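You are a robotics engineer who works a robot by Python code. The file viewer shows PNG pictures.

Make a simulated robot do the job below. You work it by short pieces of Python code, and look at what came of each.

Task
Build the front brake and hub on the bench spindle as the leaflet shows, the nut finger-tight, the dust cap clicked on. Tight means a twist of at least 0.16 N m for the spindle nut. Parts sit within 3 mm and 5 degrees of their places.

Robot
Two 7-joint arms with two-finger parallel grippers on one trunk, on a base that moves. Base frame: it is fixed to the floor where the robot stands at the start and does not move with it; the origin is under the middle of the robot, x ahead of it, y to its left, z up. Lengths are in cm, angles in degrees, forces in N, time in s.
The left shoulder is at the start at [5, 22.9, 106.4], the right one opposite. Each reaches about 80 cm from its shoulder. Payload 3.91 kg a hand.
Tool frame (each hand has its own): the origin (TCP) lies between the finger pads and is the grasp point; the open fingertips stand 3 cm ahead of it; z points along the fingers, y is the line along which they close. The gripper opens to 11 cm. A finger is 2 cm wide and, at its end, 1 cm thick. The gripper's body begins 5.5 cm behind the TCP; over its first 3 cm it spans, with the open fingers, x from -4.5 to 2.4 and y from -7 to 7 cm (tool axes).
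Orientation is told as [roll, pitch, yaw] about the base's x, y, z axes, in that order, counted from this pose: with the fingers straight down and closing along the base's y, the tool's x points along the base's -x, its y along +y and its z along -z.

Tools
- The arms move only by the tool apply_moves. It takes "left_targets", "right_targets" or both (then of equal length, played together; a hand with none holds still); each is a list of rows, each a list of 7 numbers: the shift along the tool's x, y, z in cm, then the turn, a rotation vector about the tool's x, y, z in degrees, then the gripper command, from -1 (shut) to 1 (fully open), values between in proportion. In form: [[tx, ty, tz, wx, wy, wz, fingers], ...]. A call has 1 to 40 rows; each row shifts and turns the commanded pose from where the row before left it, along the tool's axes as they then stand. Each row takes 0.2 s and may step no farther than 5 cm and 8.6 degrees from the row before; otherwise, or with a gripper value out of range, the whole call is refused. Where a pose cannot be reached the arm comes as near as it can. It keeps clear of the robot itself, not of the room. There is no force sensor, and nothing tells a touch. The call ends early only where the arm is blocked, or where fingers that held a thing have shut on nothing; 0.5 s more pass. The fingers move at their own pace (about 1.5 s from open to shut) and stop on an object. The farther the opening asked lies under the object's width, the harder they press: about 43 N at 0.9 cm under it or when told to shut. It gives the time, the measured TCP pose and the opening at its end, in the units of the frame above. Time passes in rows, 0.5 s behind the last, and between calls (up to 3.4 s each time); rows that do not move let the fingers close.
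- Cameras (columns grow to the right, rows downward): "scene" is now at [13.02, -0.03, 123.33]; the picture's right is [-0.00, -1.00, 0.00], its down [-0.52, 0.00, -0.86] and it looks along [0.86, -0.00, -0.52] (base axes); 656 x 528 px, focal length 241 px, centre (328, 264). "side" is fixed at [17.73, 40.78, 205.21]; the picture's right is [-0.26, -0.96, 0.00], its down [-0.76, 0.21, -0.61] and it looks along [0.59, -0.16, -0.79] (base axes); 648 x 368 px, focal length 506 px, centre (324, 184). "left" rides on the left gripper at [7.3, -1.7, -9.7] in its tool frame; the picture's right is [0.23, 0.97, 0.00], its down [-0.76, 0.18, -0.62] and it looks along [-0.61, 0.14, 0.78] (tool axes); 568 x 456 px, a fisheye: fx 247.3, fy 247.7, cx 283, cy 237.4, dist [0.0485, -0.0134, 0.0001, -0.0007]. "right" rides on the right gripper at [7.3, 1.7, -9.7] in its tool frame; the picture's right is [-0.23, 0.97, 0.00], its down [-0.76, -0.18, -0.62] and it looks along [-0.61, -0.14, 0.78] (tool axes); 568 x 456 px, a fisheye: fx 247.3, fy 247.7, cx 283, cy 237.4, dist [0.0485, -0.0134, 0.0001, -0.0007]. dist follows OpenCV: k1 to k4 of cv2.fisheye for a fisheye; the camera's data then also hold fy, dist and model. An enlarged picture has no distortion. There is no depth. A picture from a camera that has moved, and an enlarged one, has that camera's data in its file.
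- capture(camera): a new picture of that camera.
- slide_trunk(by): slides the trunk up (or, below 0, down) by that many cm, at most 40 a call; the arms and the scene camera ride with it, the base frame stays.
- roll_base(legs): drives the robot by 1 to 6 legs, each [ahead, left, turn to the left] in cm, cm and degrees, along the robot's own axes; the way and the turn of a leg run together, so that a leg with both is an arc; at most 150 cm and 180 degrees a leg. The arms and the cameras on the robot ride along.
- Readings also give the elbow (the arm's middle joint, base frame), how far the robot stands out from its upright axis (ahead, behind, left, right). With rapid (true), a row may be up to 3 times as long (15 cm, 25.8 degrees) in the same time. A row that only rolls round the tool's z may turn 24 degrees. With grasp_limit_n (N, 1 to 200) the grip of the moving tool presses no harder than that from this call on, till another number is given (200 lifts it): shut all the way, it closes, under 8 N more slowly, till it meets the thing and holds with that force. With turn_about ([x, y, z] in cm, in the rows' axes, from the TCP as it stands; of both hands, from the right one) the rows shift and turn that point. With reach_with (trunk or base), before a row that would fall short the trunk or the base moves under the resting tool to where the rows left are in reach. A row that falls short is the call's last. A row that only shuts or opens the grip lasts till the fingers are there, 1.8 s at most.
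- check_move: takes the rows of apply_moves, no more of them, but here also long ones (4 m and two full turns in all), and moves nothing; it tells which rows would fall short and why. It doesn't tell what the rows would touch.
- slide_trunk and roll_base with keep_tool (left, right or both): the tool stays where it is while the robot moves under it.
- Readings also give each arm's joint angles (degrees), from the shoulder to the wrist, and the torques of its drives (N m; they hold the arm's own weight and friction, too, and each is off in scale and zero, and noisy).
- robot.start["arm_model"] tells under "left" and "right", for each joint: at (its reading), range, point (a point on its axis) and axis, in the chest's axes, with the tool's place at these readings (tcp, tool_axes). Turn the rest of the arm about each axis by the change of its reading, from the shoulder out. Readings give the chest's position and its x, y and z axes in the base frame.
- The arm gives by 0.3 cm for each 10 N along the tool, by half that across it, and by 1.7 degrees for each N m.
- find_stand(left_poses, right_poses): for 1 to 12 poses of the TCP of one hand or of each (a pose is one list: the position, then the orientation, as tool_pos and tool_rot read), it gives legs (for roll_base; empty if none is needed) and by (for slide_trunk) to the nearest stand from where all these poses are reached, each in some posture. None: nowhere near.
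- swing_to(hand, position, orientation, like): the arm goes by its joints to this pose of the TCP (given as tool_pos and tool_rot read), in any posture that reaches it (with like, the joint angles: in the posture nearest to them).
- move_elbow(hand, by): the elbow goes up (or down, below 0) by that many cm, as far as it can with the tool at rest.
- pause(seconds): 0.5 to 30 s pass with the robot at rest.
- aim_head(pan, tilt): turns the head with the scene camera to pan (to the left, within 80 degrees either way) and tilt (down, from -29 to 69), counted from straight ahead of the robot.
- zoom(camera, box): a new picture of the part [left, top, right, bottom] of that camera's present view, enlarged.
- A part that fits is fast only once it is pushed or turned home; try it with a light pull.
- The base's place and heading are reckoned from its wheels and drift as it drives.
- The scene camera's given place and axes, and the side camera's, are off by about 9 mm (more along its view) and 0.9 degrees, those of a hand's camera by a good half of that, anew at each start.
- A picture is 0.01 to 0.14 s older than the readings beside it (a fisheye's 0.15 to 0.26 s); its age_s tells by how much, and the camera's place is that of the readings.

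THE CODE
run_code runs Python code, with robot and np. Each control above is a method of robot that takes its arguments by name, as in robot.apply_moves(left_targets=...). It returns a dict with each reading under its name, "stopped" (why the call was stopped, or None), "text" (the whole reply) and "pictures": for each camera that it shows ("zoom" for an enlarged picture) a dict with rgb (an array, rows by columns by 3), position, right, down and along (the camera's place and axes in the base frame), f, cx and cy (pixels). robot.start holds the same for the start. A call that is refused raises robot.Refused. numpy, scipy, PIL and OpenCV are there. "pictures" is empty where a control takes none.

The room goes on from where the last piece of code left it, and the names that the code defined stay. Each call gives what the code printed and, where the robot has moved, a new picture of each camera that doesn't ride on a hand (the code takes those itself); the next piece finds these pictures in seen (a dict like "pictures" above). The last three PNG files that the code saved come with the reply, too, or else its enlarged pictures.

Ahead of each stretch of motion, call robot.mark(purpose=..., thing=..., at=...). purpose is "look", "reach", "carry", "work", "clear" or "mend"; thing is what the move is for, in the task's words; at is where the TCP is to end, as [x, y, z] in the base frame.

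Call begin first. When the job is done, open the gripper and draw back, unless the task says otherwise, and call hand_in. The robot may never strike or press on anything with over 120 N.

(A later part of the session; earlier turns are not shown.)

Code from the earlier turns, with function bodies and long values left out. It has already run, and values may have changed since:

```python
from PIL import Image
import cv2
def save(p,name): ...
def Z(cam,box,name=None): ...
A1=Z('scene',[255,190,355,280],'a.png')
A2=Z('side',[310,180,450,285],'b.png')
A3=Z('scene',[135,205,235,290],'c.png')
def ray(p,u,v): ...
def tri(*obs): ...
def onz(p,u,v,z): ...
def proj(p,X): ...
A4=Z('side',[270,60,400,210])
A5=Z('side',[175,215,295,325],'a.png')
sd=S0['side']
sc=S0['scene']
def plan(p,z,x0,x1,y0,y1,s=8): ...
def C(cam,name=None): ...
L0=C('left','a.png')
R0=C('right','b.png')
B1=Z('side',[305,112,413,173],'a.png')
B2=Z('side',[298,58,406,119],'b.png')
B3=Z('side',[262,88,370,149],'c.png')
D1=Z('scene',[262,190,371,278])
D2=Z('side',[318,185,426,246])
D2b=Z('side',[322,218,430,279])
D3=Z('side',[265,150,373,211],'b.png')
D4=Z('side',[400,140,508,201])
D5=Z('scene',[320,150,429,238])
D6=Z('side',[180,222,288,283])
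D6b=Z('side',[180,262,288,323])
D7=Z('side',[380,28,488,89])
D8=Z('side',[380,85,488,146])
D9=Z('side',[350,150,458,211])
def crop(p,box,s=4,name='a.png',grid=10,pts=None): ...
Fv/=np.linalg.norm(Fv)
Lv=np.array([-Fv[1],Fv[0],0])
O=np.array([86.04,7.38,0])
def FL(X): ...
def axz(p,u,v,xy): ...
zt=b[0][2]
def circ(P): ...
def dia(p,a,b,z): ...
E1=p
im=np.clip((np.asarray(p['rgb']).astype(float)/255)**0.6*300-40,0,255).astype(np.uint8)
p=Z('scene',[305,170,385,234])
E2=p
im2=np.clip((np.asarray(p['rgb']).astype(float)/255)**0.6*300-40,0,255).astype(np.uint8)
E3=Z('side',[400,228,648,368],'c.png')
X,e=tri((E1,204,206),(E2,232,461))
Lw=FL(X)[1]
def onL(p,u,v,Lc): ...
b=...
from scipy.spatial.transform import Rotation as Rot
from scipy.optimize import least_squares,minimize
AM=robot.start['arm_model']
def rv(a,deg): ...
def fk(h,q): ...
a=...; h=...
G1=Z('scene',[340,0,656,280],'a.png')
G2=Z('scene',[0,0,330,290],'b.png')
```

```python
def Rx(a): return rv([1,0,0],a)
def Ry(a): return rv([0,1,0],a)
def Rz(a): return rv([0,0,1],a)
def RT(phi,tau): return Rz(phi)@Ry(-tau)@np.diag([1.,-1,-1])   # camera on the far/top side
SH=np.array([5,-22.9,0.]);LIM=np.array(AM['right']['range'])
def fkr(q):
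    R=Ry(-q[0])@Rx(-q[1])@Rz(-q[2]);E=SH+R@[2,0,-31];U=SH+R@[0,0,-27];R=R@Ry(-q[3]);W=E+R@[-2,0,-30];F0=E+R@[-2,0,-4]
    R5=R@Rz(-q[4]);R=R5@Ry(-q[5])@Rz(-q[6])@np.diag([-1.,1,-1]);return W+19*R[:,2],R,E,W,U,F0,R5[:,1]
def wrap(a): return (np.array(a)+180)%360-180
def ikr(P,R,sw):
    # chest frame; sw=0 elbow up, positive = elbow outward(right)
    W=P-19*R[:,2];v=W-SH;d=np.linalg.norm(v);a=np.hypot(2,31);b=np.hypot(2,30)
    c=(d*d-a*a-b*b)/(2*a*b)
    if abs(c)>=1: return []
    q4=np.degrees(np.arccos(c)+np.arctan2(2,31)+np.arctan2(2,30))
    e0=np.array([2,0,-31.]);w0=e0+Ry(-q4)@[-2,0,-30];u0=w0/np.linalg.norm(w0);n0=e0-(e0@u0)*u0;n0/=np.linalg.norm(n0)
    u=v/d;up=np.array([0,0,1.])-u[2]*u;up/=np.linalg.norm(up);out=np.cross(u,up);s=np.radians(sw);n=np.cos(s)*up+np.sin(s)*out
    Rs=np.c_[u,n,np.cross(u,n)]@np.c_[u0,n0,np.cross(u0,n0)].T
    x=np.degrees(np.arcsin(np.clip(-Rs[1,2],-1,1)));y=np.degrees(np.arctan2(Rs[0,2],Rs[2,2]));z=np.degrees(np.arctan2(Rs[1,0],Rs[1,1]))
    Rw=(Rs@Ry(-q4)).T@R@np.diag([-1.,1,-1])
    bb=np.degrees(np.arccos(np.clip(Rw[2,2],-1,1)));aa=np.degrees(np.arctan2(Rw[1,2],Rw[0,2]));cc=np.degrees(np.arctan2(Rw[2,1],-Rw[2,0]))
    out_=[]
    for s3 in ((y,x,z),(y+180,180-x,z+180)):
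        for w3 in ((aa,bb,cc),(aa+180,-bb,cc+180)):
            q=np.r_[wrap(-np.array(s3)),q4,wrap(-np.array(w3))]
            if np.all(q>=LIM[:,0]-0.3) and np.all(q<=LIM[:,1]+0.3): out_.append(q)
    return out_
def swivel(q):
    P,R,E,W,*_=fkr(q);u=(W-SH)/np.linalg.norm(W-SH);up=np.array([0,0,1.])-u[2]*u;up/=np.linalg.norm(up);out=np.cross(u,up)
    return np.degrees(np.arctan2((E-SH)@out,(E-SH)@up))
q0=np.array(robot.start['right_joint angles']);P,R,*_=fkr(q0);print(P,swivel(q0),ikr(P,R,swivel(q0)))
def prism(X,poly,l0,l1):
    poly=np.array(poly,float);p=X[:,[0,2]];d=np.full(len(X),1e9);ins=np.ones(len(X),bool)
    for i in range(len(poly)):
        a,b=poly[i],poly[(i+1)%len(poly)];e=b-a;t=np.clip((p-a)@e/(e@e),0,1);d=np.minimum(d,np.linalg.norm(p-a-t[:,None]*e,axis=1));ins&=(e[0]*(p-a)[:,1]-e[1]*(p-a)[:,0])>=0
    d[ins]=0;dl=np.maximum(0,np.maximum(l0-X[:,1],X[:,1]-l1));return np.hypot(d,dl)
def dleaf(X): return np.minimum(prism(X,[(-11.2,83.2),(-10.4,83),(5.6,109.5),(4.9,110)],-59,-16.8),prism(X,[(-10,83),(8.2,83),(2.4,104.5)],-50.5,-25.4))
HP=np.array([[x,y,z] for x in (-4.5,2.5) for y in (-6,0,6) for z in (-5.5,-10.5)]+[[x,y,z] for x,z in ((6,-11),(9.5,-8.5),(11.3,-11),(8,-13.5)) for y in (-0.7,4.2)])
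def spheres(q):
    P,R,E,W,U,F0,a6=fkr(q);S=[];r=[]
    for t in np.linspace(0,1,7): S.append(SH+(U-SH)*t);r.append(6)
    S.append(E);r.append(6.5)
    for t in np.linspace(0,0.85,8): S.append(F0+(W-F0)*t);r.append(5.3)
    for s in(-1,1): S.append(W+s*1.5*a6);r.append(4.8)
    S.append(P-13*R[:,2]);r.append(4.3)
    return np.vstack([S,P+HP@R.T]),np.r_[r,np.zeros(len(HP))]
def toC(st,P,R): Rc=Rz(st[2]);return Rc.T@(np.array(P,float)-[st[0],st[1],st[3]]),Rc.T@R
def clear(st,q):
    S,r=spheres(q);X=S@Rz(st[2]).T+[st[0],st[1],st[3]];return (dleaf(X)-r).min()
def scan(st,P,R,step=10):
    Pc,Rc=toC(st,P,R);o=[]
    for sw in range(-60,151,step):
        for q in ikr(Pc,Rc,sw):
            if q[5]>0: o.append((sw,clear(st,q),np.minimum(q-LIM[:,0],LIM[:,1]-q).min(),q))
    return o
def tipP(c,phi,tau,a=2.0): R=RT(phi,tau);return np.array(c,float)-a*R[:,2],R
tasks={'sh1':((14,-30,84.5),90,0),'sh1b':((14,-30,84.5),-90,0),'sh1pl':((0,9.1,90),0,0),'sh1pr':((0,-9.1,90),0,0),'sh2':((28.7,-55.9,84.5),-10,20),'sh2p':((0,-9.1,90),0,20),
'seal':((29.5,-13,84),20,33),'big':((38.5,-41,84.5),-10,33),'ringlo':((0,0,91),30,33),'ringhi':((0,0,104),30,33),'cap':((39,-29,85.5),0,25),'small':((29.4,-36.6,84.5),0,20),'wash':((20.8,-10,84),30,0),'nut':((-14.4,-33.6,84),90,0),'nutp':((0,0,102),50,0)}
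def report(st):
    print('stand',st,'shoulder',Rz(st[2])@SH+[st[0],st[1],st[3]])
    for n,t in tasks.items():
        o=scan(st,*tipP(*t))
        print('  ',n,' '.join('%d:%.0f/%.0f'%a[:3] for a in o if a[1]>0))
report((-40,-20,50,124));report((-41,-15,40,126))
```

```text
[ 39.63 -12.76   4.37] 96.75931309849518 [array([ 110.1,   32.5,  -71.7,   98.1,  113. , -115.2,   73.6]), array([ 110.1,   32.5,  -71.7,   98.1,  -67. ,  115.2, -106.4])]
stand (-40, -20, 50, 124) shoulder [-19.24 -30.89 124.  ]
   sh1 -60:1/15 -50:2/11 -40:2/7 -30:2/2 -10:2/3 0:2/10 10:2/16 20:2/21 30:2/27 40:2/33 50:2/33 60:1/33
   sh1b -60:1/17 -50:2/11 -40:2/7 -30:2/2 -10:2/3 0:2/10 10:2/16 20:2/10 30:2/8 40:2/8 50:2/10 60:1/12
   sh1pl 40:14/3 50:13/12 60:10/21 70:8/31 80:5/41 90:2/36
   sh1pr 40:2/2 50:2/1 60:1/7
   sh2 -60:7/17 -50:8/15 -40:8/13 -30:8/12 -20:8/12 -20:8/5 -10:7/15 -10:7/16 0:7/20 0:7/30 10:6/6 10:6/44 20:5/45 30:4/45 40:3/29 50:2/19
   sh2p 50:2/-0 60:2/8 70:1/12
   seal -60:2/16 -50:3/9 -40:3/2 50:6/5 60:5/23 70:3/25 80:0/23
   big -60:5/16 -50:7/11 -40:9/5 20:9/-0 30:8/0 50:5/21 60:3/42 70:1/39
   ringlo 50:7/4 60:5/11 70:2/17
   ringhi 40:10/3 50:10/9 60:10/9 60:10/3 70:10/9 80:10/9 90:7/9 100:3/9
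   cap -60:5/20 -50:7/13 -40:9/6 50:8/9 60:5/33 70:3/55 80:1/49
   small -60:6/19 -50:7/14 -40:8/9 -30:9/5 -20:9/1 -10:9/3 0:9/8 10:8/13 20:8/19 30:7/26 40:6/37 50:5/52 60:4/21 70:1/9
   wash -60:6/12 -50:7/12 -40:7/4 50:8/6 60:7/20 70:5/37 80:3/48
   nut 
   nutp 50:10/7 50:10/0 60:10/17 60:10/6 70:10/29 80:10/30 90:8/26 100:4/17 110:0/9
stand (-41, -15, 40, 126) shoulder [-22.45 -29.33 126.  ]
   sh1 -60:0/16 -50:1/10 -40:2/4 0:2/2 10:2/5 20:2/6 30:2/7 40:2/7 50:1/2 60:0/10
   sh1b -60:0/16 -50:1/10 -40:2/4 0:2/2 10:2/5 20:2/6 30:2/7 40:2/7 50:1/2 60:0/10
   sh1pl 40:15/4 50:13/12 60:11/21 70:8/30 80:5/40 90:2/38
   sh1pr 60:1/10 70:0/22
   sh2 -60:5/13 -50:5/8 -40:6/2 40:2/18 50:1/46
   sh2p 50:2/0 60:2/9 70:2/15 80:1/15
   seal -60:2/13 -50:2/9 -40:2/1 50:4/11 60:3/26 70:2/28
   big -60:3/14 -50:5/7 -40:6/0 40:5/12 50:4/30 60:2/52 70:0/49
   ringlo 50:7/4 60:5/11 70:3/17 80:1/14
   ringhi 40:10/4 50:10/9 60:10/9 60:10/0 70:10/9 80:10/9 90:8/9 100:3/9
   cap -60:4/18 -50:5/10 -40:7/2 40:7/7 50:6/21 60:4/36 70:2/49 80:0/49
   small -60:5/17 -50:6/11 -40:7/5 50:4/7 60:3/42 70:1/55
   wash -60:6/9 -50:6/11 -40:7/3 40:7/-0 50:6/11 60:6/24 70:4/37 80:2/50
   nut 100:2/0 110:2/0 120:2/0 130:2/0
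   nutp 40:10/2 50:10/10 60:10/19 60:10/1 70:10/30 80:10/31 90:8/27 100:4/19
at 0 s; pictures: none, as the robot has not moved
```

```python
print('leg',FL(onz(sc,396,340,0)),FL(onz(sc,410,321,0)),'left leg',FL(onz(R0,372,47,0)),FL(onz(L0,318,78,0)))
opts={'sh1':[((14,-30,84.5),p,t) for p in (90,) for t in (0,15)],'sh1pl':[((0,9.1,90),0,t) for t in (0,15)],
'sh2':[((28.7,-55.9,84.5),-10,t) for t in (0,10,20)],'sh2p':[((0,-9.1,90),0,t) for t in (0,10,20)],'sh2ph':[((0,-9.1,95),0,t) for t in (0,10,20)],
'seal':[((29.5,-13,84),p,33) for p in (-30,0,30,60)],'big':[((38.5,-41,84.5),p,33) for p in (-30,0,30)],'ringlo':[((0,0,91),p,33) for p in (-30,0,30)],'ringhi':[((0,0,104),p,33) for p in (-30,0,30)],
'cap':[((39,-29,85.5),0,t) for t in (15,25)],'wash':[((20.8,-10,84),30,0)],'nut':[((-14.4,-33.6,84),90,0)],'nutp':[((0,0,102),50,0)]}
def score(st,sw=60):
    res={}
    for n,os_ in opts.items():
        best=(-9,None)
        for t in os_:
            Pc,Rc=toC(st,*tipP(*t))
            for s in ((sw,) if n!='nut' else (60,80,100,120,140)):
              for q in ikr(Pc,Rc,s):
                if q[5]>0:
                    c=clear(st,q)
                    if c>best[0]: best=(c,t[1:],np.minimum(q-LIM[:,0],LIM[:,1]-q).min())
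        res[n]=best
    return res
for st in [(-39,L,psi,z) for L in (-8,-16,-24) for psi in (50,70) for z in (122,127)]:
    r=score(st);print(st,' '.join('%s %.0f/%s'%(k,v[0],'%.0f'%v[2] if v[1] else '-') for k,v in r.items()))
```

```text
leg [-17.73 -60.57   0.  ] [-17.87 -82.88   0.  ] left leg [-18.23  58.91   0.  ] [-15.32  57.89   0.  ]
(-39, -8, 50, 122) sh1 -2/32 sh1pl 11/14 sh2 -0/1 sh2p 1/2 sh2ph -9/- seal 5/17 big 2/6 ringlo 10/3 ringhi 15/1 cap 4/13 wash 6/2 nut -9/- nutp 10/7
(-39, -8, 50, 127) sh1 -1/14 sh1pl 14/13 sh2 0/20 sh2p 1/0 sh2ph 2/2 seal 6/31 big 3/45 ringlo 11/5 ringhi -9/- cap 6/60 wash 7/24 nut -9/- nutp 10/8
(-39, -8, 70, 122) sh1 -3/0 sh1pl 12/3 sh2 -2/13 sh2p -9/- sh2ph -9/- seal 5/20 big 1/14 ringlo -9/- ringhi -9/- cap 4/21 wash 6/32 nut -9/- nutp -9/-
(-39, -8, 70, 127) sh1 -2/3 sh1pl 15/1 sh2 -9/- sh2p 1/-0 sh2ph -9/- seal 3/4 big 3/2 ringlo 12/1 ringhi -9/- cap 6/7 wash 6/11 nut -9/- nutp -9/-
(-39, -16, 50, 122) sh1 0/29 sh1pl 11/20 sh2 2/3 sh2p 2/3 sh2ph 2/7 seal 6/20 big 3/42 ringlo 9/14 ringhi 15/6 cap 5/27 wash 7/14 nut -9/- nutp 10/11
(-39, -16, 50, 127) sh1 1/13 sh1pl 13/18 sh2 3/34 sh2p 2/4 sh2ph 2/3 seal 6/26 big 4/38 ringlo 10/11 ringhi 15/3 cap 6/53 wash 8/23 nut 2/1 nutp 10/12
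(-39, -16, 70, 122) sh1 -1/10 sh1pl 11/8 sh2 0/14 sh2p -9/- sh2ph -9/- seal 6/33 big 3/16 ringlo 10/1 ringhi -9/- cap 5/23 wash 8/42 nut -9/- nutp 10/4
(-39, -16, 70, 127) sh1 -1/13 sh1pl 14/9 sh2 1/8 sh2p 1/-0 sh2ph -9/- seal 7/29 big 4/1 ringlo 12/0 ringhi -9/- cap 7/1 wash 8/1 nut -9/- nutp 10/5
(-39, -24, 50, 122) sh1 2/30 sh1pl 9/23 sh2 3/18 sh2p 2/13 sh2ph 2/11 seal 6/19 big 4/35 ringlo 9/8 ringhi 15/13 cap 6/22 wash 7/19 nut -9/- nutp 10/-0
(-39, -24, 50, 127) sh1 2/13 sh1pl 11/21 sh2 4/19 sh2p 2/11 sh2ph 2/11 seal 7/33 big 5/37 ringlo 10/7 ringhi 15/11 cap 7/37 wash 8/24 nut -9/- nutp 10/20
(-39, -24, 70, 122) sh1 1/23 sh1pl 10/15 sh2 3/20 sh2p 2/-0 sh2ph 2/4 seal 6/5 big 4/16 ringlo 10/9 ringhi 14/2 cap 6/27 wash 8/12 nut -9/- nutp 10/18
(-39, -24, 70, 127) sh1 1/12 sh1pl 13/16 sh2 4/8 sh2p 2/1 sh2ph 2/8 seal 8/36 big 4/3 ringlo 11/7 ringhi 13/11 cap 8/6 wash 9/32 nut -9/- nutp 10/19
at 0 s; pictures: none, as the robot has not moved
```

```python
X,e=tri((L0,401,55),(sc,68,511));print('corner',FL(X),e)
for p,uv in ((L0,(401,55)),(L0,(200,200)),(R0,(490,35)),(R0,(335,255)),(sc,(68,511)),(sc,(250,362))): print(FL(onz(p,*uv,83)))
ims=[plan(p,0,-80,180,-150,60,2) for p in (R0,sc)]
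for im in ims:
    for t in np.linspace(0,1,9):
        th=np.radians(100.8);V=lambda a:np.array([[np.sin(a),np.cos(a)-1],[1-np.cos(a),np.sin(a)]])/th
        al=np.linalg.solve(V(th),[80,-38]);c=V(th*t)@al
        pts=np.array([[16,28],[16,-28],[-30,-28],[-30,28]])@Rz(100.8*t)[:2,:2].T+c
        cv2.polylines(im,[np.c_[(60-pts[:,1])*2,(180-pts[:,0])*2].astype(np.int32)],True,(255,0,0),1)
Image.fromarray(np.hstack(ims)).save('a.png');print(al)
# leaflet, rectified from the side camera
def W(F,L,z): return O+F*Fv+L*Lv+[0,0,z]
TLp,TRp,BLp=W(5.1,-17,109.7),W(5.1,-59,109.7),W(-10.8,-17,83.5)
u,v=np.meshgrid(np.linspace(-.02,1.02,1200),np.linspace(-.02,1.02,860));P=TLp+u.reshape(-1,1)*(TRp-TLp)+v.reshape(-1,1)*(BLp-TLp)
out=np.zeros((860,1200,3),np.uint8)
for p in (D7,D9,D4,Z('side',[375,125,483,186]),D8):
    uv=proj(p,P).reshape(860,1200,2).astype(np.float32);m=(uv[...,0]>2)&(uv[...,0]<646)&(uv[...,1]>2)&(uv[...,1]<366)
    out[m]=cv2.remap(np.asarray(p['rgb']).astype(np.uint8),uv[...,0]-.5,uv[...,1]-.5,cv2.INTER_CUBIC)[m]
Image.fromarray(out).save('b.png')
```

```text
corner [-20.68  64.51  81.61] [0.13, 0.13]
[-21.    63.79  83.  ]
[-20.74  23.28  83.  ]
[-23.7  55.   83. ]
[-23.54   3.92  83.  ]
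[-21.66  64.22  83.  ]
[-21.14  37.99  83.  ]
[ 24.79 -98.02]
at 0 s; pictures: a.png, b.png
```

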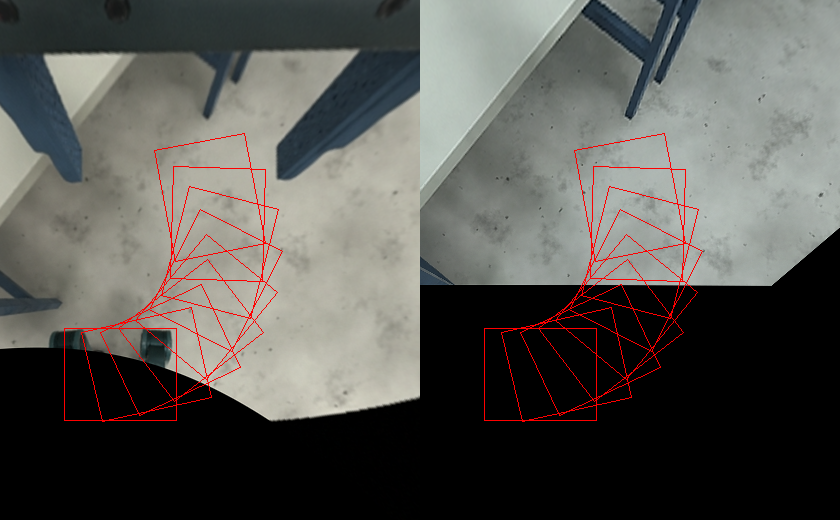

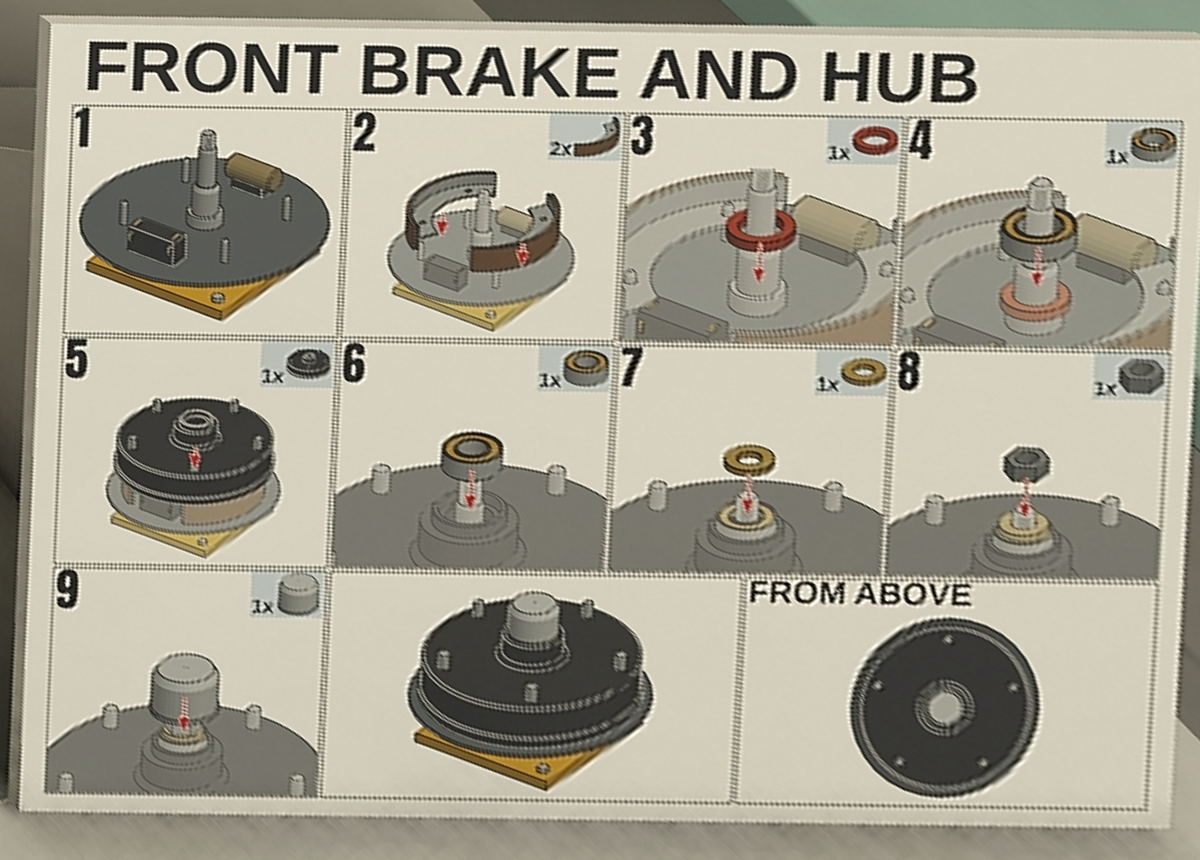

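```python
def leg(dx,dy,deg):
    th=np.radians(deg)
    if abs(th)<1e-4: return [float(dx),float(dy),0.0]
    V=np.array([[np.sin(th),np.cos(th)-1],[1-np.cos(th),np.sin(th)]])/th
    a=np.linalg.solve(V,[dx,dy]);return [float(a[0]),float(a[1]),float(deg)]
g=W(-40,-24,0);hd=100.8
robot.mark(purpose='reach',thing='brake shoe',at=[float(v) for v in g+Rz(hd)@[39.6,-12.9,130.8]])
r=robot.slide_trunk(by=20);print(r['stopped'])
r=robot.roll_base(legs=[leg(g[0]-0.1,g[1],hd-0.1)]);print(r['text'])
r=robot.aim_head(pan=-45,tilt=50);print(r['text']);ST=r
```

```text
None
time: 16.3
left_tool_pos: [55.87, -5.59, 130.74]
left_tool_rot: [0.0, 0.0, 99.0]
left_grip_width: 11.01
left_joint angles: [112.5, 41.7, -73.3, 103.9, -63.7, 115.2, -109.2]
left_joint torques: [10.7, -1.95, 4.83, -2.75, 0.15, -0.07, -0.07]
left_elbow: [33.02, -19.78, 136.02]
right_tool_pos: [85.42, 0.95, 130.82]
right_tool_rot: [0.0, 0.1, 98.9]
right_grip_width: 10.99
right_joint angles: [110.3, 32.5, -71.8, 97.9, -66.9, 115.2, -106.5]
right_joint torques: [11.4, -1.06, 6.13, -1.66, -0.17, 0.01, 0.04]
right_elbow: [111.87, -4.55, 136.34]
trunk travel left (down, up): [-48.3, 2.0]
robot x, y, heading: [78.78, -40.05, 98.9]
stands out: [44.2, 29.5, 48.8, 44.7]
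chest position: [78.89, -40.13, 126.24]
chest axes: [[-0.1539, 0.9881, 0.0], [-0.9881, -0.1539, 0.0], [0.0, 0.0, 1.0]]
head pan, tilt: [-0.2, 31.0]
stopped in leg 1: the robot was blocked (the scanner: something stands in the base's way); the commanded pose is now the measured one
time: 17.8
left_tool_pos: [55.86, -5.59, 130.74]
left_tool_rot: [0.0, 0.0, 99.0]
left_grip_width: 11.01
left_joint angles: [112.5, 41.7, -73.3, 103.9, -63.7, 115.2, -109.2]
left_joint torques: [10.76, -2.22, 4.88, -2.96, 0.18, -0.1, -0.09]
left_elbow: [33.02, -19.78, 136.02]
right_tool_pos: [85.42, 0.95, 130.82]
right_tool_rot: [0.0, 0.1, 98.9]
right_grip_width: 10.99
right_joint angles: [110.3, 32.5, -71.8, 97.9, -66.9, 115.2, -106.5]
right_joint torques: [11.2, -1.27, 5.98, -1.9, -0.2, 0.04, 0.06]
right_elbow: [111.87, -4.55, 136.34]
trunk travel left (down, up): [-48.3, 2.0]
robot x, y, heading: [78.78, -40.05, 98.9]
stands out: [44.2, 29.5, 48.8, 44.7]
chest position: [78.89, -40.13, 126.24]
chest axes: [[-0.1539, 0.9881, 0.0], [-0.9881, -0.1539, 0.0], [0.0, 0.0, 1.0]]
head pan, tilt: [-45.0, 49.9]
at 18 s; pictures: scene, side
```

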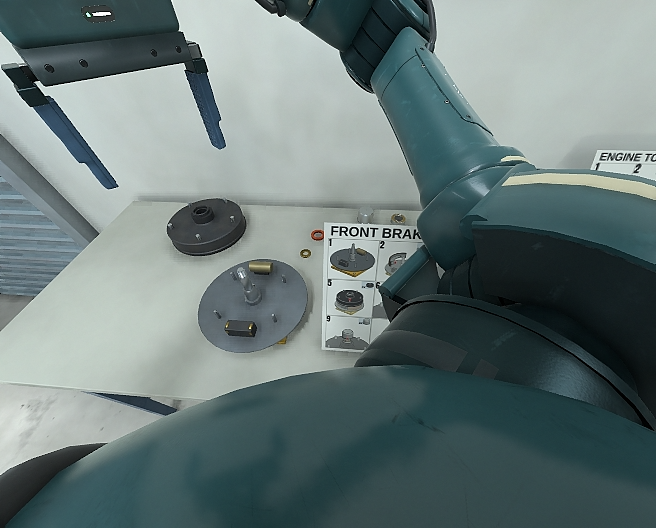

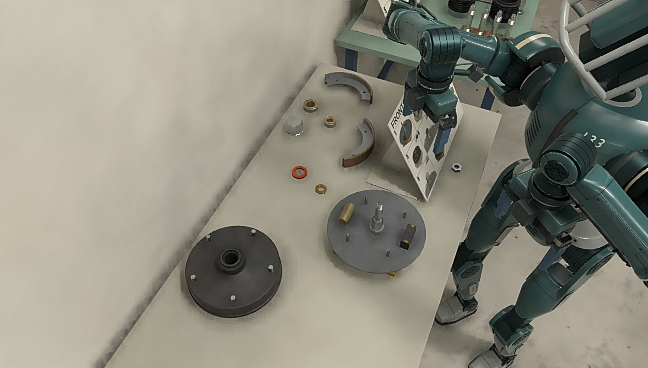

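```python
R1=C('right','a.png');L1=C('left');SC1=seen['scene']
print({k:v for k,v in SC1.items() if k!='rgb'});print({k:v for k,v in seen['side'].items() if k!='rgb'})
H1=Z('scene',[190,255,316,356],'b.png')
uv=proj(R1,W(0,0,90))[0];print(uv)
H2=Z('right',[uv[0]-90,uv[1]-72,uv[0]+90,uv[1]+72],'c.png');print({k:v for k,v in H2.items() if k!='rgb'})
```

```text
{'position': array([ 83.48, -30.44, 140.15]), 'right': array([ 0.81, -0.59,  0.  ]), 'down': array([-0.45, -0.62, -0.64]), 'along': array([ 0.38,  0.52, -0.77]), 'f': 240.7, 'cx': 328.0, 'cy': 264.0, 'age_s': 0.101}
{'position': array([ 17.73,  40.78, 205.21]), 'right': array([-0.26, -0.96,  0.  ]), 'down': array([-0.76,  0.21, -0.61]), 'along': array([ 0.59, -0.16, -0.79]), 'f': 505.5, 'cx': 324.0, 'cy': 184.0, 'age_s': 0.095}
[282.26 136.59]
{'position': array([ 84.9 ,  -6.51, 140.4 ]), 'right': array([-1.  ,  0.07,  0.  ]), 'down': array([0.06, 0.78, 0.62]), 'along': array([ 0.05,  0.62, -0.78]), 'f': 635.2, 'cx': 286.4, 'cy': 593.4, 'age_s': 0.185}
at 18 s; pictures: a.png, b.png, c.png
```

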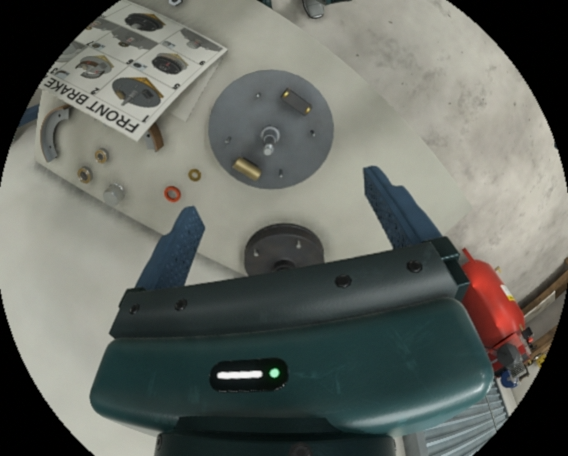

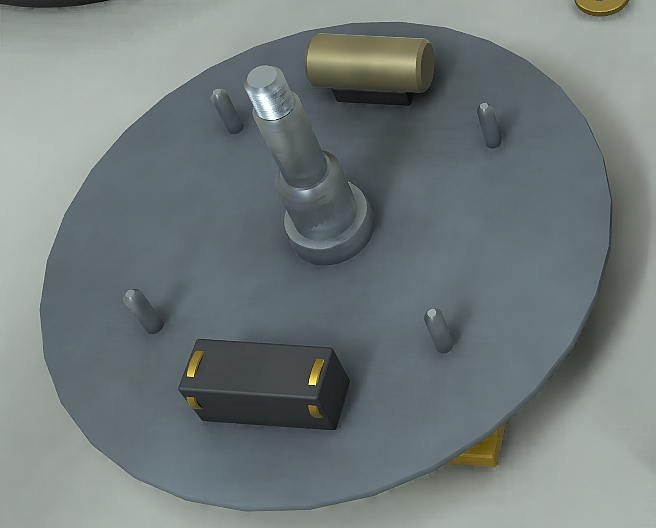

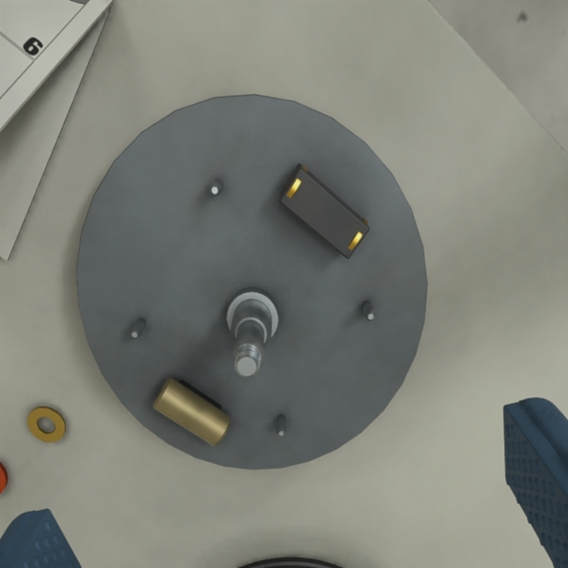

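```python
CUR={'stand':1}
def tag(p,cam,stand=None): p['cam']=cam;p['stand']=0 if cam=='side' else (CUR['stand'] if stand is None else stand);return p
for p in (sc,A1,A3,D1,D5,E2,G1,G2): tag(p,'scene',0)
for p in (sd,A2,A4,A5,B1,B2,B3,D2,D2b,D3,D4,D6,D6b,D7,D8,D9,E1,E3): tag(p,'side')
tag(L0,'left',0);tag(R0,'right',0);tag(R1,'right');tag(L1,'left');tag(SC1,'scene');tag(H1,'scene');tag(H2,'right')
def Z(cam,box,name=None):
    p=tag(robot.zoom(camera=cam,box=[float(b) for b in box])['pictures']['zoom'],cam)
    if name: save(p,name)
    return p
def C(cam,name=None):
    p=tag(robot.capture(camera=cam)['pictures'][cam],cam)
    if name: save(p,name)
    return p
a0=np.degrees(np.arctan2(Fv[1],Fv[0]))
PAR={'st0':np.array([O[0],O[1],a0]),'st1':np.array([O[0],O[1],a0]),'scene':np.zeros(6),'side':np.zeros(6),'right':np.zeros(6),'left':np.zeros(6)}
def b2t(P,R=None,stand=None,par=None):
    s=(par or PAR)['st%d'%(CUR['stand'] if stand is None else stand)];M=Rz(-s[2]);Pt=M@(np.array(P,float)-[s[0],s[1],0])
    return Pt if R is None else (Pt,M@R)
def t2b(P,R=None):
    s=PAR['st%d'%CUR['stand']];M=Rz(s[2]);Pb=M@np.array(P,float)+[s[0],s[1],0]
    return Pb if R is None else (Pb,M@R)
def cor(p,par=None):
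    par=par or PAR;e=par[p['cam']];R=np.c_[p['right'],p['down'],p['along']]
    P,R=b2t(np.array(p['position'])+R@e[:3],R@Rot.from_rotvec(np.radians(e[3:])).as_matrix(),p['stand'],par)
    q=dict(p);q.update(position=P,right=R[:,0],down=R[:,1],along=R[:,2]);return q
# rough stand 1 offset from the spindle tip
X=onz(H2,246.5,366,100.1);print(X,onz(H1,263,77,100.1));PAR['st1'][:2]=X[:2]
SIZE={'scene':(656,528),'side':(648,368),'right':(568,456),'left':(568,456)}
def ZA(cam,X,k=6,name=None,full=None):
    f=full or C(cam);u,v=proj(cor(f),X)[0];w,h=SIZE[cam];a,b=w/k/2,h/k/2
    u=np.clip(u,a,w-a);v=np.clip(v,b,h-b);return Z(cam,[u-a,v-b,u+a,v+b],name)
PT={'tip':[0,0,100.1],'pFL':[5.6,6.7,91.6],'pNL':[-5.6,6.7,91.6],'pNR':[-5.6,-6.7,91.6],'pFR':[5.6,-6.7,91.6],'seal':[29.5,-13.06,83.3],'wash':[20.83,-9.94,83.1],'big':[38.3,-40.8,84.4],'small':[29.3,-36.5,84.4]}
PT={k:np.array(v,float) for k,v in PT.items()}
def montage(items,name,half=20,s=6,cols=5):
    T=[]
    for p,uv,lab in items:
        u,v=int(round(uv[0]/10)*10),int(round(uv[1]/10)*10);im=crop(p,[u-half,v-half,u+half,v+half],s,None,0,pts=[uv])
        cv2.putText(im,'%s o=%d,%d'%(lab,u-half,v-half),(3,13),0,0.45,(255,255,0));im[-1]=0;im[:,-1]=0;T.append(im)
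    while len(T)%cols: T.append(T[0]*0)
    Image.fromarray(np.vstack([np.hstack(T[i:i+cols]) for i in range(0,len(T),cols)])).save(name)
H3=ZA('scene',[0,0,93]);H4=ZA('right',[0,0,93],5)
items=[]
for p in (D1,D2,H3,H4):
    for n in ('tip','pFL','pNL','pNR','pFR'): items.append((p,proj(cor(p),PT[n])[0],n))
montage(items,'a.png',half=30,s=4)
```

```text
[ 88.4    7.07 100.1 ] [ 87.39   6.51 100.1 ]
at 18 s; pictures: a.png
```

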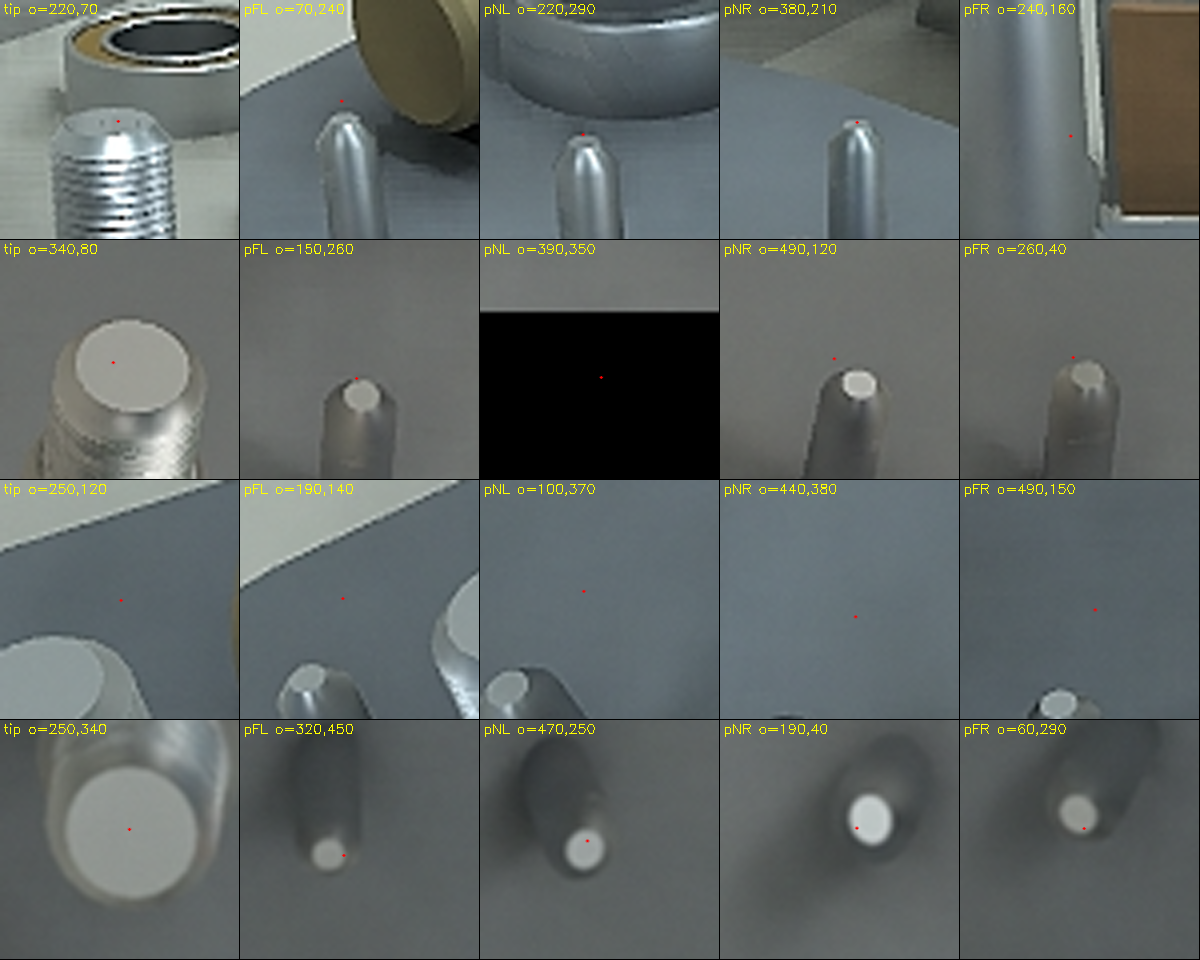

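```python
from scipy.ndimage import map_coordinates,gaussian_filter1d
def samp(p,uv):
    im=np.asarray(p['rgb']).astype(float);return np.stack([map_coordinates(im[...,c],[uv[...,1]-.5,uv[...,0]-.5],order=1,cval=np.nan) for c in range(3)],-1)
def ring(c,r,n=60,R=np.eye(3),a=(0,360)):
    t=np.radians(np.linspace(a[0],a[1],n,endpoint=False));return np.array(c,float)+np.c_[r*np.cos(t),r*np.sin(t),0*t]@R.T
def fitc(pc,c,r,w,chan='lum',sign=0,a=(0,360),n=72,fixr=False,it=3):
    c=np.array(c,float);t=np.radians(np.linspace(a[0],a[1],n,endpoint=False));D=np.c_[np.cos(t),np.sin(t),0*t]
    for k in range(it):
        rs=r+np.linspace(-w,w,61);P=c+D[:,None]*rs[None,:,None];s=samp(pc,proj(pc,P.reshape(-1,3)).reshape(n,-1,2))
        v={'lum':s.mean(-1),'gold':s[...,0]-s[...,2],'red':s[...,0]-s[...,1]}[chan];ok=~np.isnan(v).any(1);v=np.nan_to_num(v)
        g=gaussian_filter1d(v,2,axis=1,order=1);g=np.abs(g) if sign==0 else sign*g
        j=g.argmax(1);gm=g.max(1);ok&=gm>0.3*np.median(gm[ok]);E=P[np.arange(n),j][ok]
        f=lambda x:np.linalg.norm(E[:,:2]-x[:2],axis=1)-(r if fixr else x[2])
        x=least_squares(f,[c[0],c[1],r],loss='cauchy',f_scale=max(w/8,0.008)).x;c[:2]=x[:2];r=r if fixr else x[2];w*=0.65
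    return c,r,float(np.median(np.abs(f(x)))),proj(pc,E)
def blob(pc,X,rad,chan,thr=None):
    im=np.asarray(pc['rgb']).astype(float);v=(im[...,0]-im[...,2 if chan=='gold' else 1])/(im.sum(-1)/3+20)
    m=np.zeros(v.shape,np.uint8);cv2.fillConvexPoly(m,cv2.convexHull(np.vstack([proj(pc,ring(np.array(X)+[0,0,d],rad)) for d in(-1,1)]).astype(np.int32)),1)
    vv=v[m>0];thr=thr or (np.percentile(vv,98)+np.percentile(vv,30))/2
    k=4;mk=((cv2.resize(v,None,fx=k,fy=k)>thr)&(cv2.resize(m,None,fx=k,fy=k)>0)).astype(np.uint8)
    n,lab,st_,_=cv2.connectedComponentsWithStats(mk);big=st_[1:,4].max();keep=np.isin(lab,1+np.where(st_[1:,4]>0.15*big)[0])
    h=cv2.convexHull(np.argwhere(keep)[:,::-1].astype(np.int32));M=cv2.moments(h);return (np.array([M['m10'],M['m01']])/M['m00']+.5)/k
OBS=[]
def addtop(p,n,uv=None,w=None):
    pc=cor(p);c=PT[n] if uv is None else onz(pc,*uv,PT[n][2]);r=0.55 if n=='tip' else 0.19
    c,r,e,E=fitc(pc,c,r,w or 0.12,'lum',-1);uv=proj(pc,c)[0];OBS.append((p,n,uv));return p,np.vstack([uv,E[::4]]),'%s r%.2f'%(n,r)
def addblob(p,n,rad=3.4):
    uv=blob(cor(p),PT[n],rad,'red' if n=='seal' else 'gold');OBS.append((p,n,uv));return p,uv[None],n
def montage(items,name,half=20,s=6,cols=5):
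    T=[]
    for p,uv,lab in items:
        uv=np.atleast_2d(uv);u,v=int(round(uv[0,0]/10)*10),int(round(uv[0,1]/10)*10);im=crop(p,[u-half,v-half,u+half,v+half],s,None,0,pts=[uv])
        cv2.putText(im,'%s o=%d,%d'%(lab,u-half,v-half),(3,13),0,0.45,(255,255,0));im[-1]=0;im[:,-1]=0;T.append(im)
    while len(T)%cols: T.append(T[0]*0)
    Image.fromarray(np.vstack([np.hstack(T[i:i+cols]) for i in range(0,len(T),cols)])).save(name)
for n,uv in dict(tip=(247.75,100.25),pFL=(96.25,269.5),pNL=(246.5,325),pNR=(414,241)).items(): OBS.append((D1,n,np.array(uv)))
it=[]
for p,d in ((D2,dict(tip=(373.1,111.4),pFL=(180.5,298.9),pNR=(524.75,156),pFR=(291.9,74))),(D2b,dict(pNL=(400,191))),(H3,dict(tip=(260,175),pFL=(207,190),pNL=(107,422),pNR=(455,444),pFR=(514.5,206))),(H4,dict(tip=(282.9,368.1),pFL=(342.1,483.5),pNL=(496.25,282.25),pNR=(227.5,64.75),pFR=(89.5,313.5)))):
    for n,uv in d.items(): it.append(addtop(p,n,uv))
montage(it,'a.png',30,4)
def BA(verbose=True):
    global PAR,PT
    ks=list(PAR);pn=sorted({o[1] for o in OBS})
    x0=np.concatenate([PAR[k] for k in ks]+[PT[n] for n in pn])
    def un(x):
        par={};i=0
        for k in ks: par[k]=x[i:i+len(PAR[k])].copy();i+=len(PAR[k])
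        return par,{n:x[i+3*j:i+3*j+3].copy() for j,n in enumerate(pn)}
    def res(x,det=False):
        par,pt=un(x);r=[];cache={};dd=[]
        for p,n,uv in OBS:
            if id(p) not in cache: cache[id(p)]=cor(p,par)
            o,d=ray(cache[id(p)],*uv);v=pt[n]-o;L_=np.linalg.norm(v);e=v-d*(v@d)
            sg=0.02 if p['cam']=='side' else np.hypot(0.03,L_*0.0008);r+=list(e/sg);dd.append((p['cam'],p['stand'],n,e))
        if det: return dd
        for k,s in (('scene',1),('side',1),('right',.6),('left',.6)): r+=list(par[k]/(s*np.array([.55,.55,.9,.55,.55,.55])))
        r+=list((par['st1']-par['st0'])/[4,4,3])
        for k in ks:
            if k.startswith('st'): r+=list((par[k]-PAR[k])/50)
        P4=np.array([pt[n] for n in('pFL','pNL','pNR','pFR')]);m=np.abs(P4).mean(0)
        r+=list(((P4-m*np.array([[1,1,1],[-1,1,1],[-1,-1,1],[1,-1,1]]))/0.005).ravel())+list(pt['tip'][:2]/0.005)
        r+=EXTRA(par,pt)
        return np.array(r)
    s=least_squares(res,x0,loss='soft_l1',f_scale=2,x_scale='jac');par,pt=un(s.x);PAR.update(par);PT.update(pt)
    sd_,sp=un(np.sqrt(np.diag(np.linalg.pinv(s.jac.T@s.jac))))
    if verbose:
        for k in ks: print(k,PAR[k],'+-',sd_[k])
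        for n in pn: print(n,PT[n],'+-',sp[n])
        print('big residuals',[(a,b,n,np.round(e,2).tolist()) for a,b,n,e in res(s.x,True) if np.linalg.norm(e)>0.1])
EXTRA=lambda par,pt:[]
BA()
it=[addblob(D3,'seal'),addblob(D3,'wash',2.6),addblob(B3,'big'),addblob(B3,'small'),addblob(D1,'seal')]
for n in ('seal','wash','big','small'): it.append(addblob(ZA('right',PT[n],4,full=R1),n,3.6))
it.append(addblob(ZA('scene',PT['wash']),'wash'))
montage(it,'b.png',60,2)
```

```text
st0 [87.45  7.32 50.89] +- [0.8  0.42 0.38]
st1 [87.87  6.96 49.45] +- [0.33 0.31 0.31]
scene [ 0.65 -0.21  0.18  0.12 -0.41  0.45] +- [0.43 0.39 0.45 0.24 0.3  0.25]
side [-0.07 -0.11  0.8   0.41 -0.21 -0.4 ] +- [0.45 0.45 0.77 0.17 0.23 0.31]
right [ 0.36 -0.05 -0.36 -0.01  0.06  0.44] +- [0.32 0.28 0.4  0.22 0.25 0.28]
left [ 0.  0.  0. -0.  0. -0.] +- [0.33 0.33 0.54 0.33 0.33 0.33]
pFL [ 5.68  6.76 91.32] +- [0.06 0.07 0.69]
pFR [ 5.68 -6.76 91.32] +- [0.06 0.07 0.69]
pNL [-5.68  6.76 91.32] +- [0.06 0.07 0.69]
pNR [-5.68 -6.76 91.32] +- [0.06 0.07 0.69]
tip [ -0.     0.   100.09] +- [0.   0.   0.61]
big residuals []
at 18 s; pictures: a.png, b.png
```

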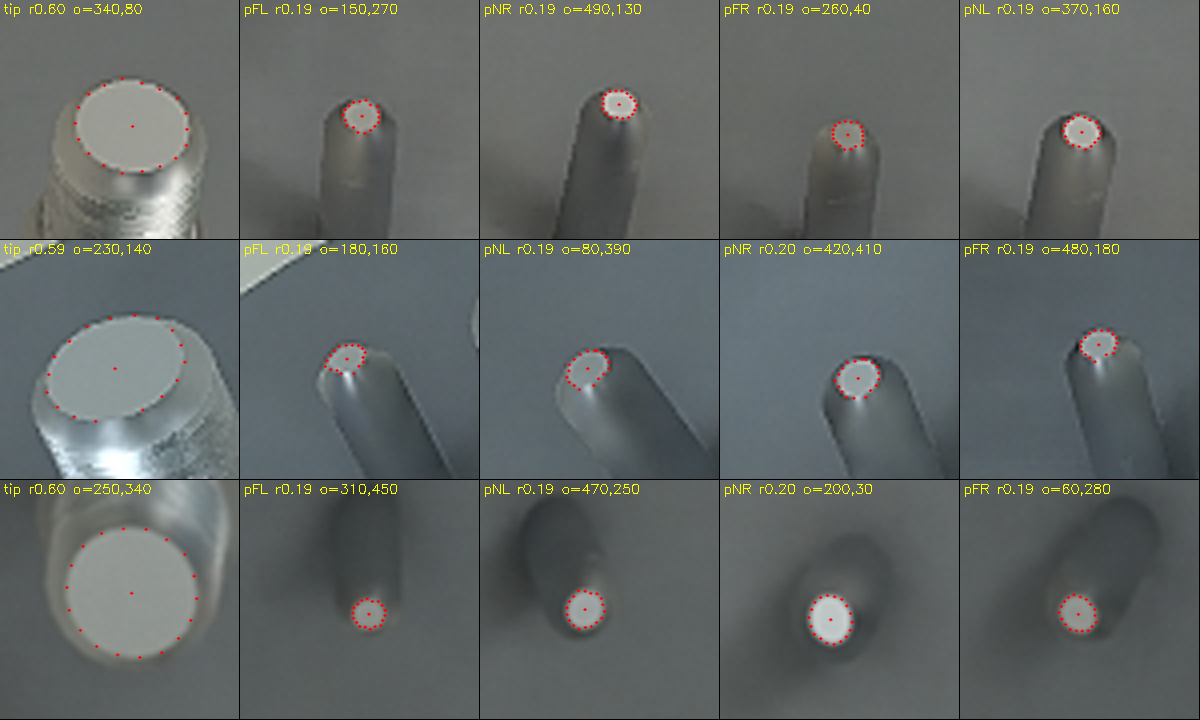

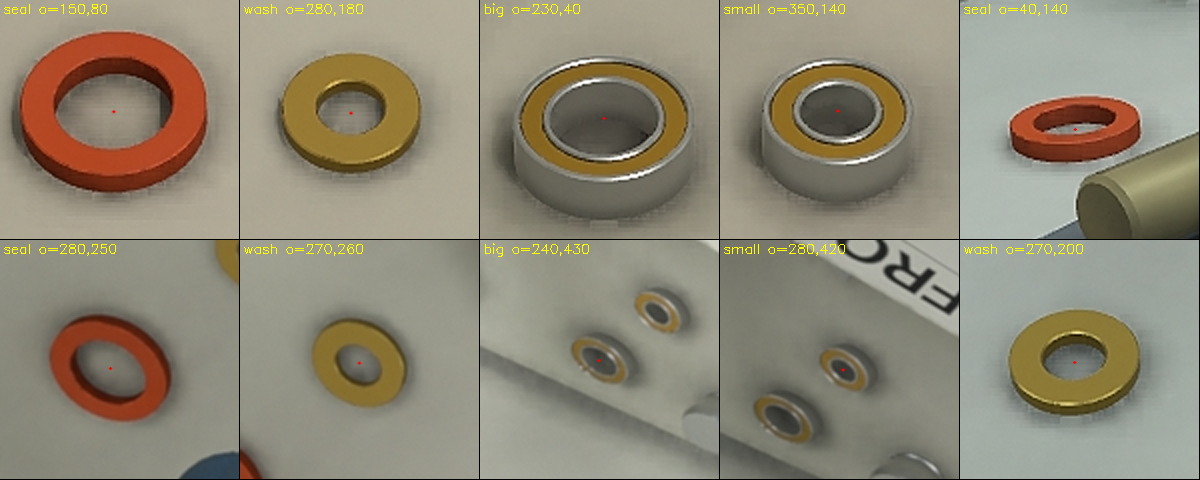

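```python
OBS.append((D1,'small',np.array([307.3,110.0])))
def EXTRA(par,pt): return [(pt['seal'][2]-pt['wash'][2]-0.18)/0.05,(pt['big'][2]-pt['wash'][2]-1.35)/0.15,(pt['big'][2]-pt['small'][2])/0.1]+XR(par,pt)
XR=lambda par,pt:[]
BA()
def pose(r,h='right'): return np.array(r[h+'_tool_pos'],float),Rot.from_euler('xyz',r[h+'_tool_rot'],degrees=True).as_matrix()@np.diag([-1.,1,-1])
def tool(r=None): return b2t(*pose(r or ST))
P,R=tool();print(P,R,ST['right_tool_pos'],ST['right_tool_rot'])
def fpts(w,s): return np.array([[x,s*(w/2+d),z] for x in(-1,1) for d in (0,1) for z in (3,)]+[[x,s*w/2,z] for x in(-1,1) for z in (2,1,0,-1,-2)])
FZ={};T=[]
for cam in ('right','scene','side'):
    row=[]
    for s in (1,-1):
        p=ZA(cam,P+R@[0,s*5.8,1.5],5 if cam=='right' else 6);FZ[cam,s]=p;uv=proj(cor(p),P+fpts(11,s)@R.T);c=uv.mean(0);h=dict(right=260,scene=200,side=100)[cam]
        l,t=int(c[0]/10)*10-h,int(c[1]/10)*10-h;print(cam,s,l,t,300/h)
        row.append(cv2.resize(crop(p,[l,t,l+2*h,t+2*h],300/h,None,20,pts=[uv]),(600,600)))
    Image.fromarray(np.hstack(row)).save({'right':'a.png','scene':'b.png','side':'c.png'}[cam])
```

```text
st0 [87.43  7.36 50.92] +- [0.71 0.41 0.3 ]
st1 [87.88  6.98 49.42] +- [0.31 0.28 0.3 ]
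scene [ 0.72 -0.17  0.24  0.2  -0.5   0.5 ] +- [0.38 0.36 0.42 0.16 0.25 0.22]
side [-0.09 -0.05  0.8   0.44 -0.21 -0.43] +- [0.41 0.42 0.74 0.14 0.19 0.25]
right [ 0.35 -0.02 -0.4  -0.05  0.04  0.48] +- [0.3  0.28 0.38 0.18 0.21 0.24]
left [ 0. -0. -0. -0. -0.  0.] +- [0.33 0.33 0.54 0.33 0.33 0.33]
big [ 39.08 -40.91  84.45] +- [0.41 0.46 0.73]
pFL [ 5.67  6.75 91.4 ] +- [0.05 0.07 0.62]
pFR [ 5.67 -6.75 91.4 ] +- [0.05 0.07 0.62]
pNL [-5.67  6.75 91.4 ] +- [0.05 0.07 0.62]
pNR [-5.67 -6.75 91.4 ] +- [0.05 0.07 0.62]
seal [ 29.8  -12.91  83.28] +- [0.3  0.16 0.71]
small [ 29.83 -36.55  84.46] +- [0.32 0.41 0.74]
tip [ -0.     0.   100.16] +- [0.   0.   0.55]
wash [21.08 -9.8  83.11] +- [0.21 0.13 0.71]
big residuals []
[ -6.18  -2.05 130.82] [[-0.65 -0.76 -0.  ]
 [-0.76  0.65 -0.  ]
 [ 0.    0.   -1.  ]] [85.42, 0.95, 130.82] [0.0, 0.1, 98.9]
right 1 -10 70 1.1538461538461537
right -1 40 50 1.1538461538461537
scene 1 100 10 1.5
scene -1 100 20 1.5
side 1 220 60 3.0
side -1 220 70 3.0
at 18 s; pictures: a.png, b.png, c.png
```

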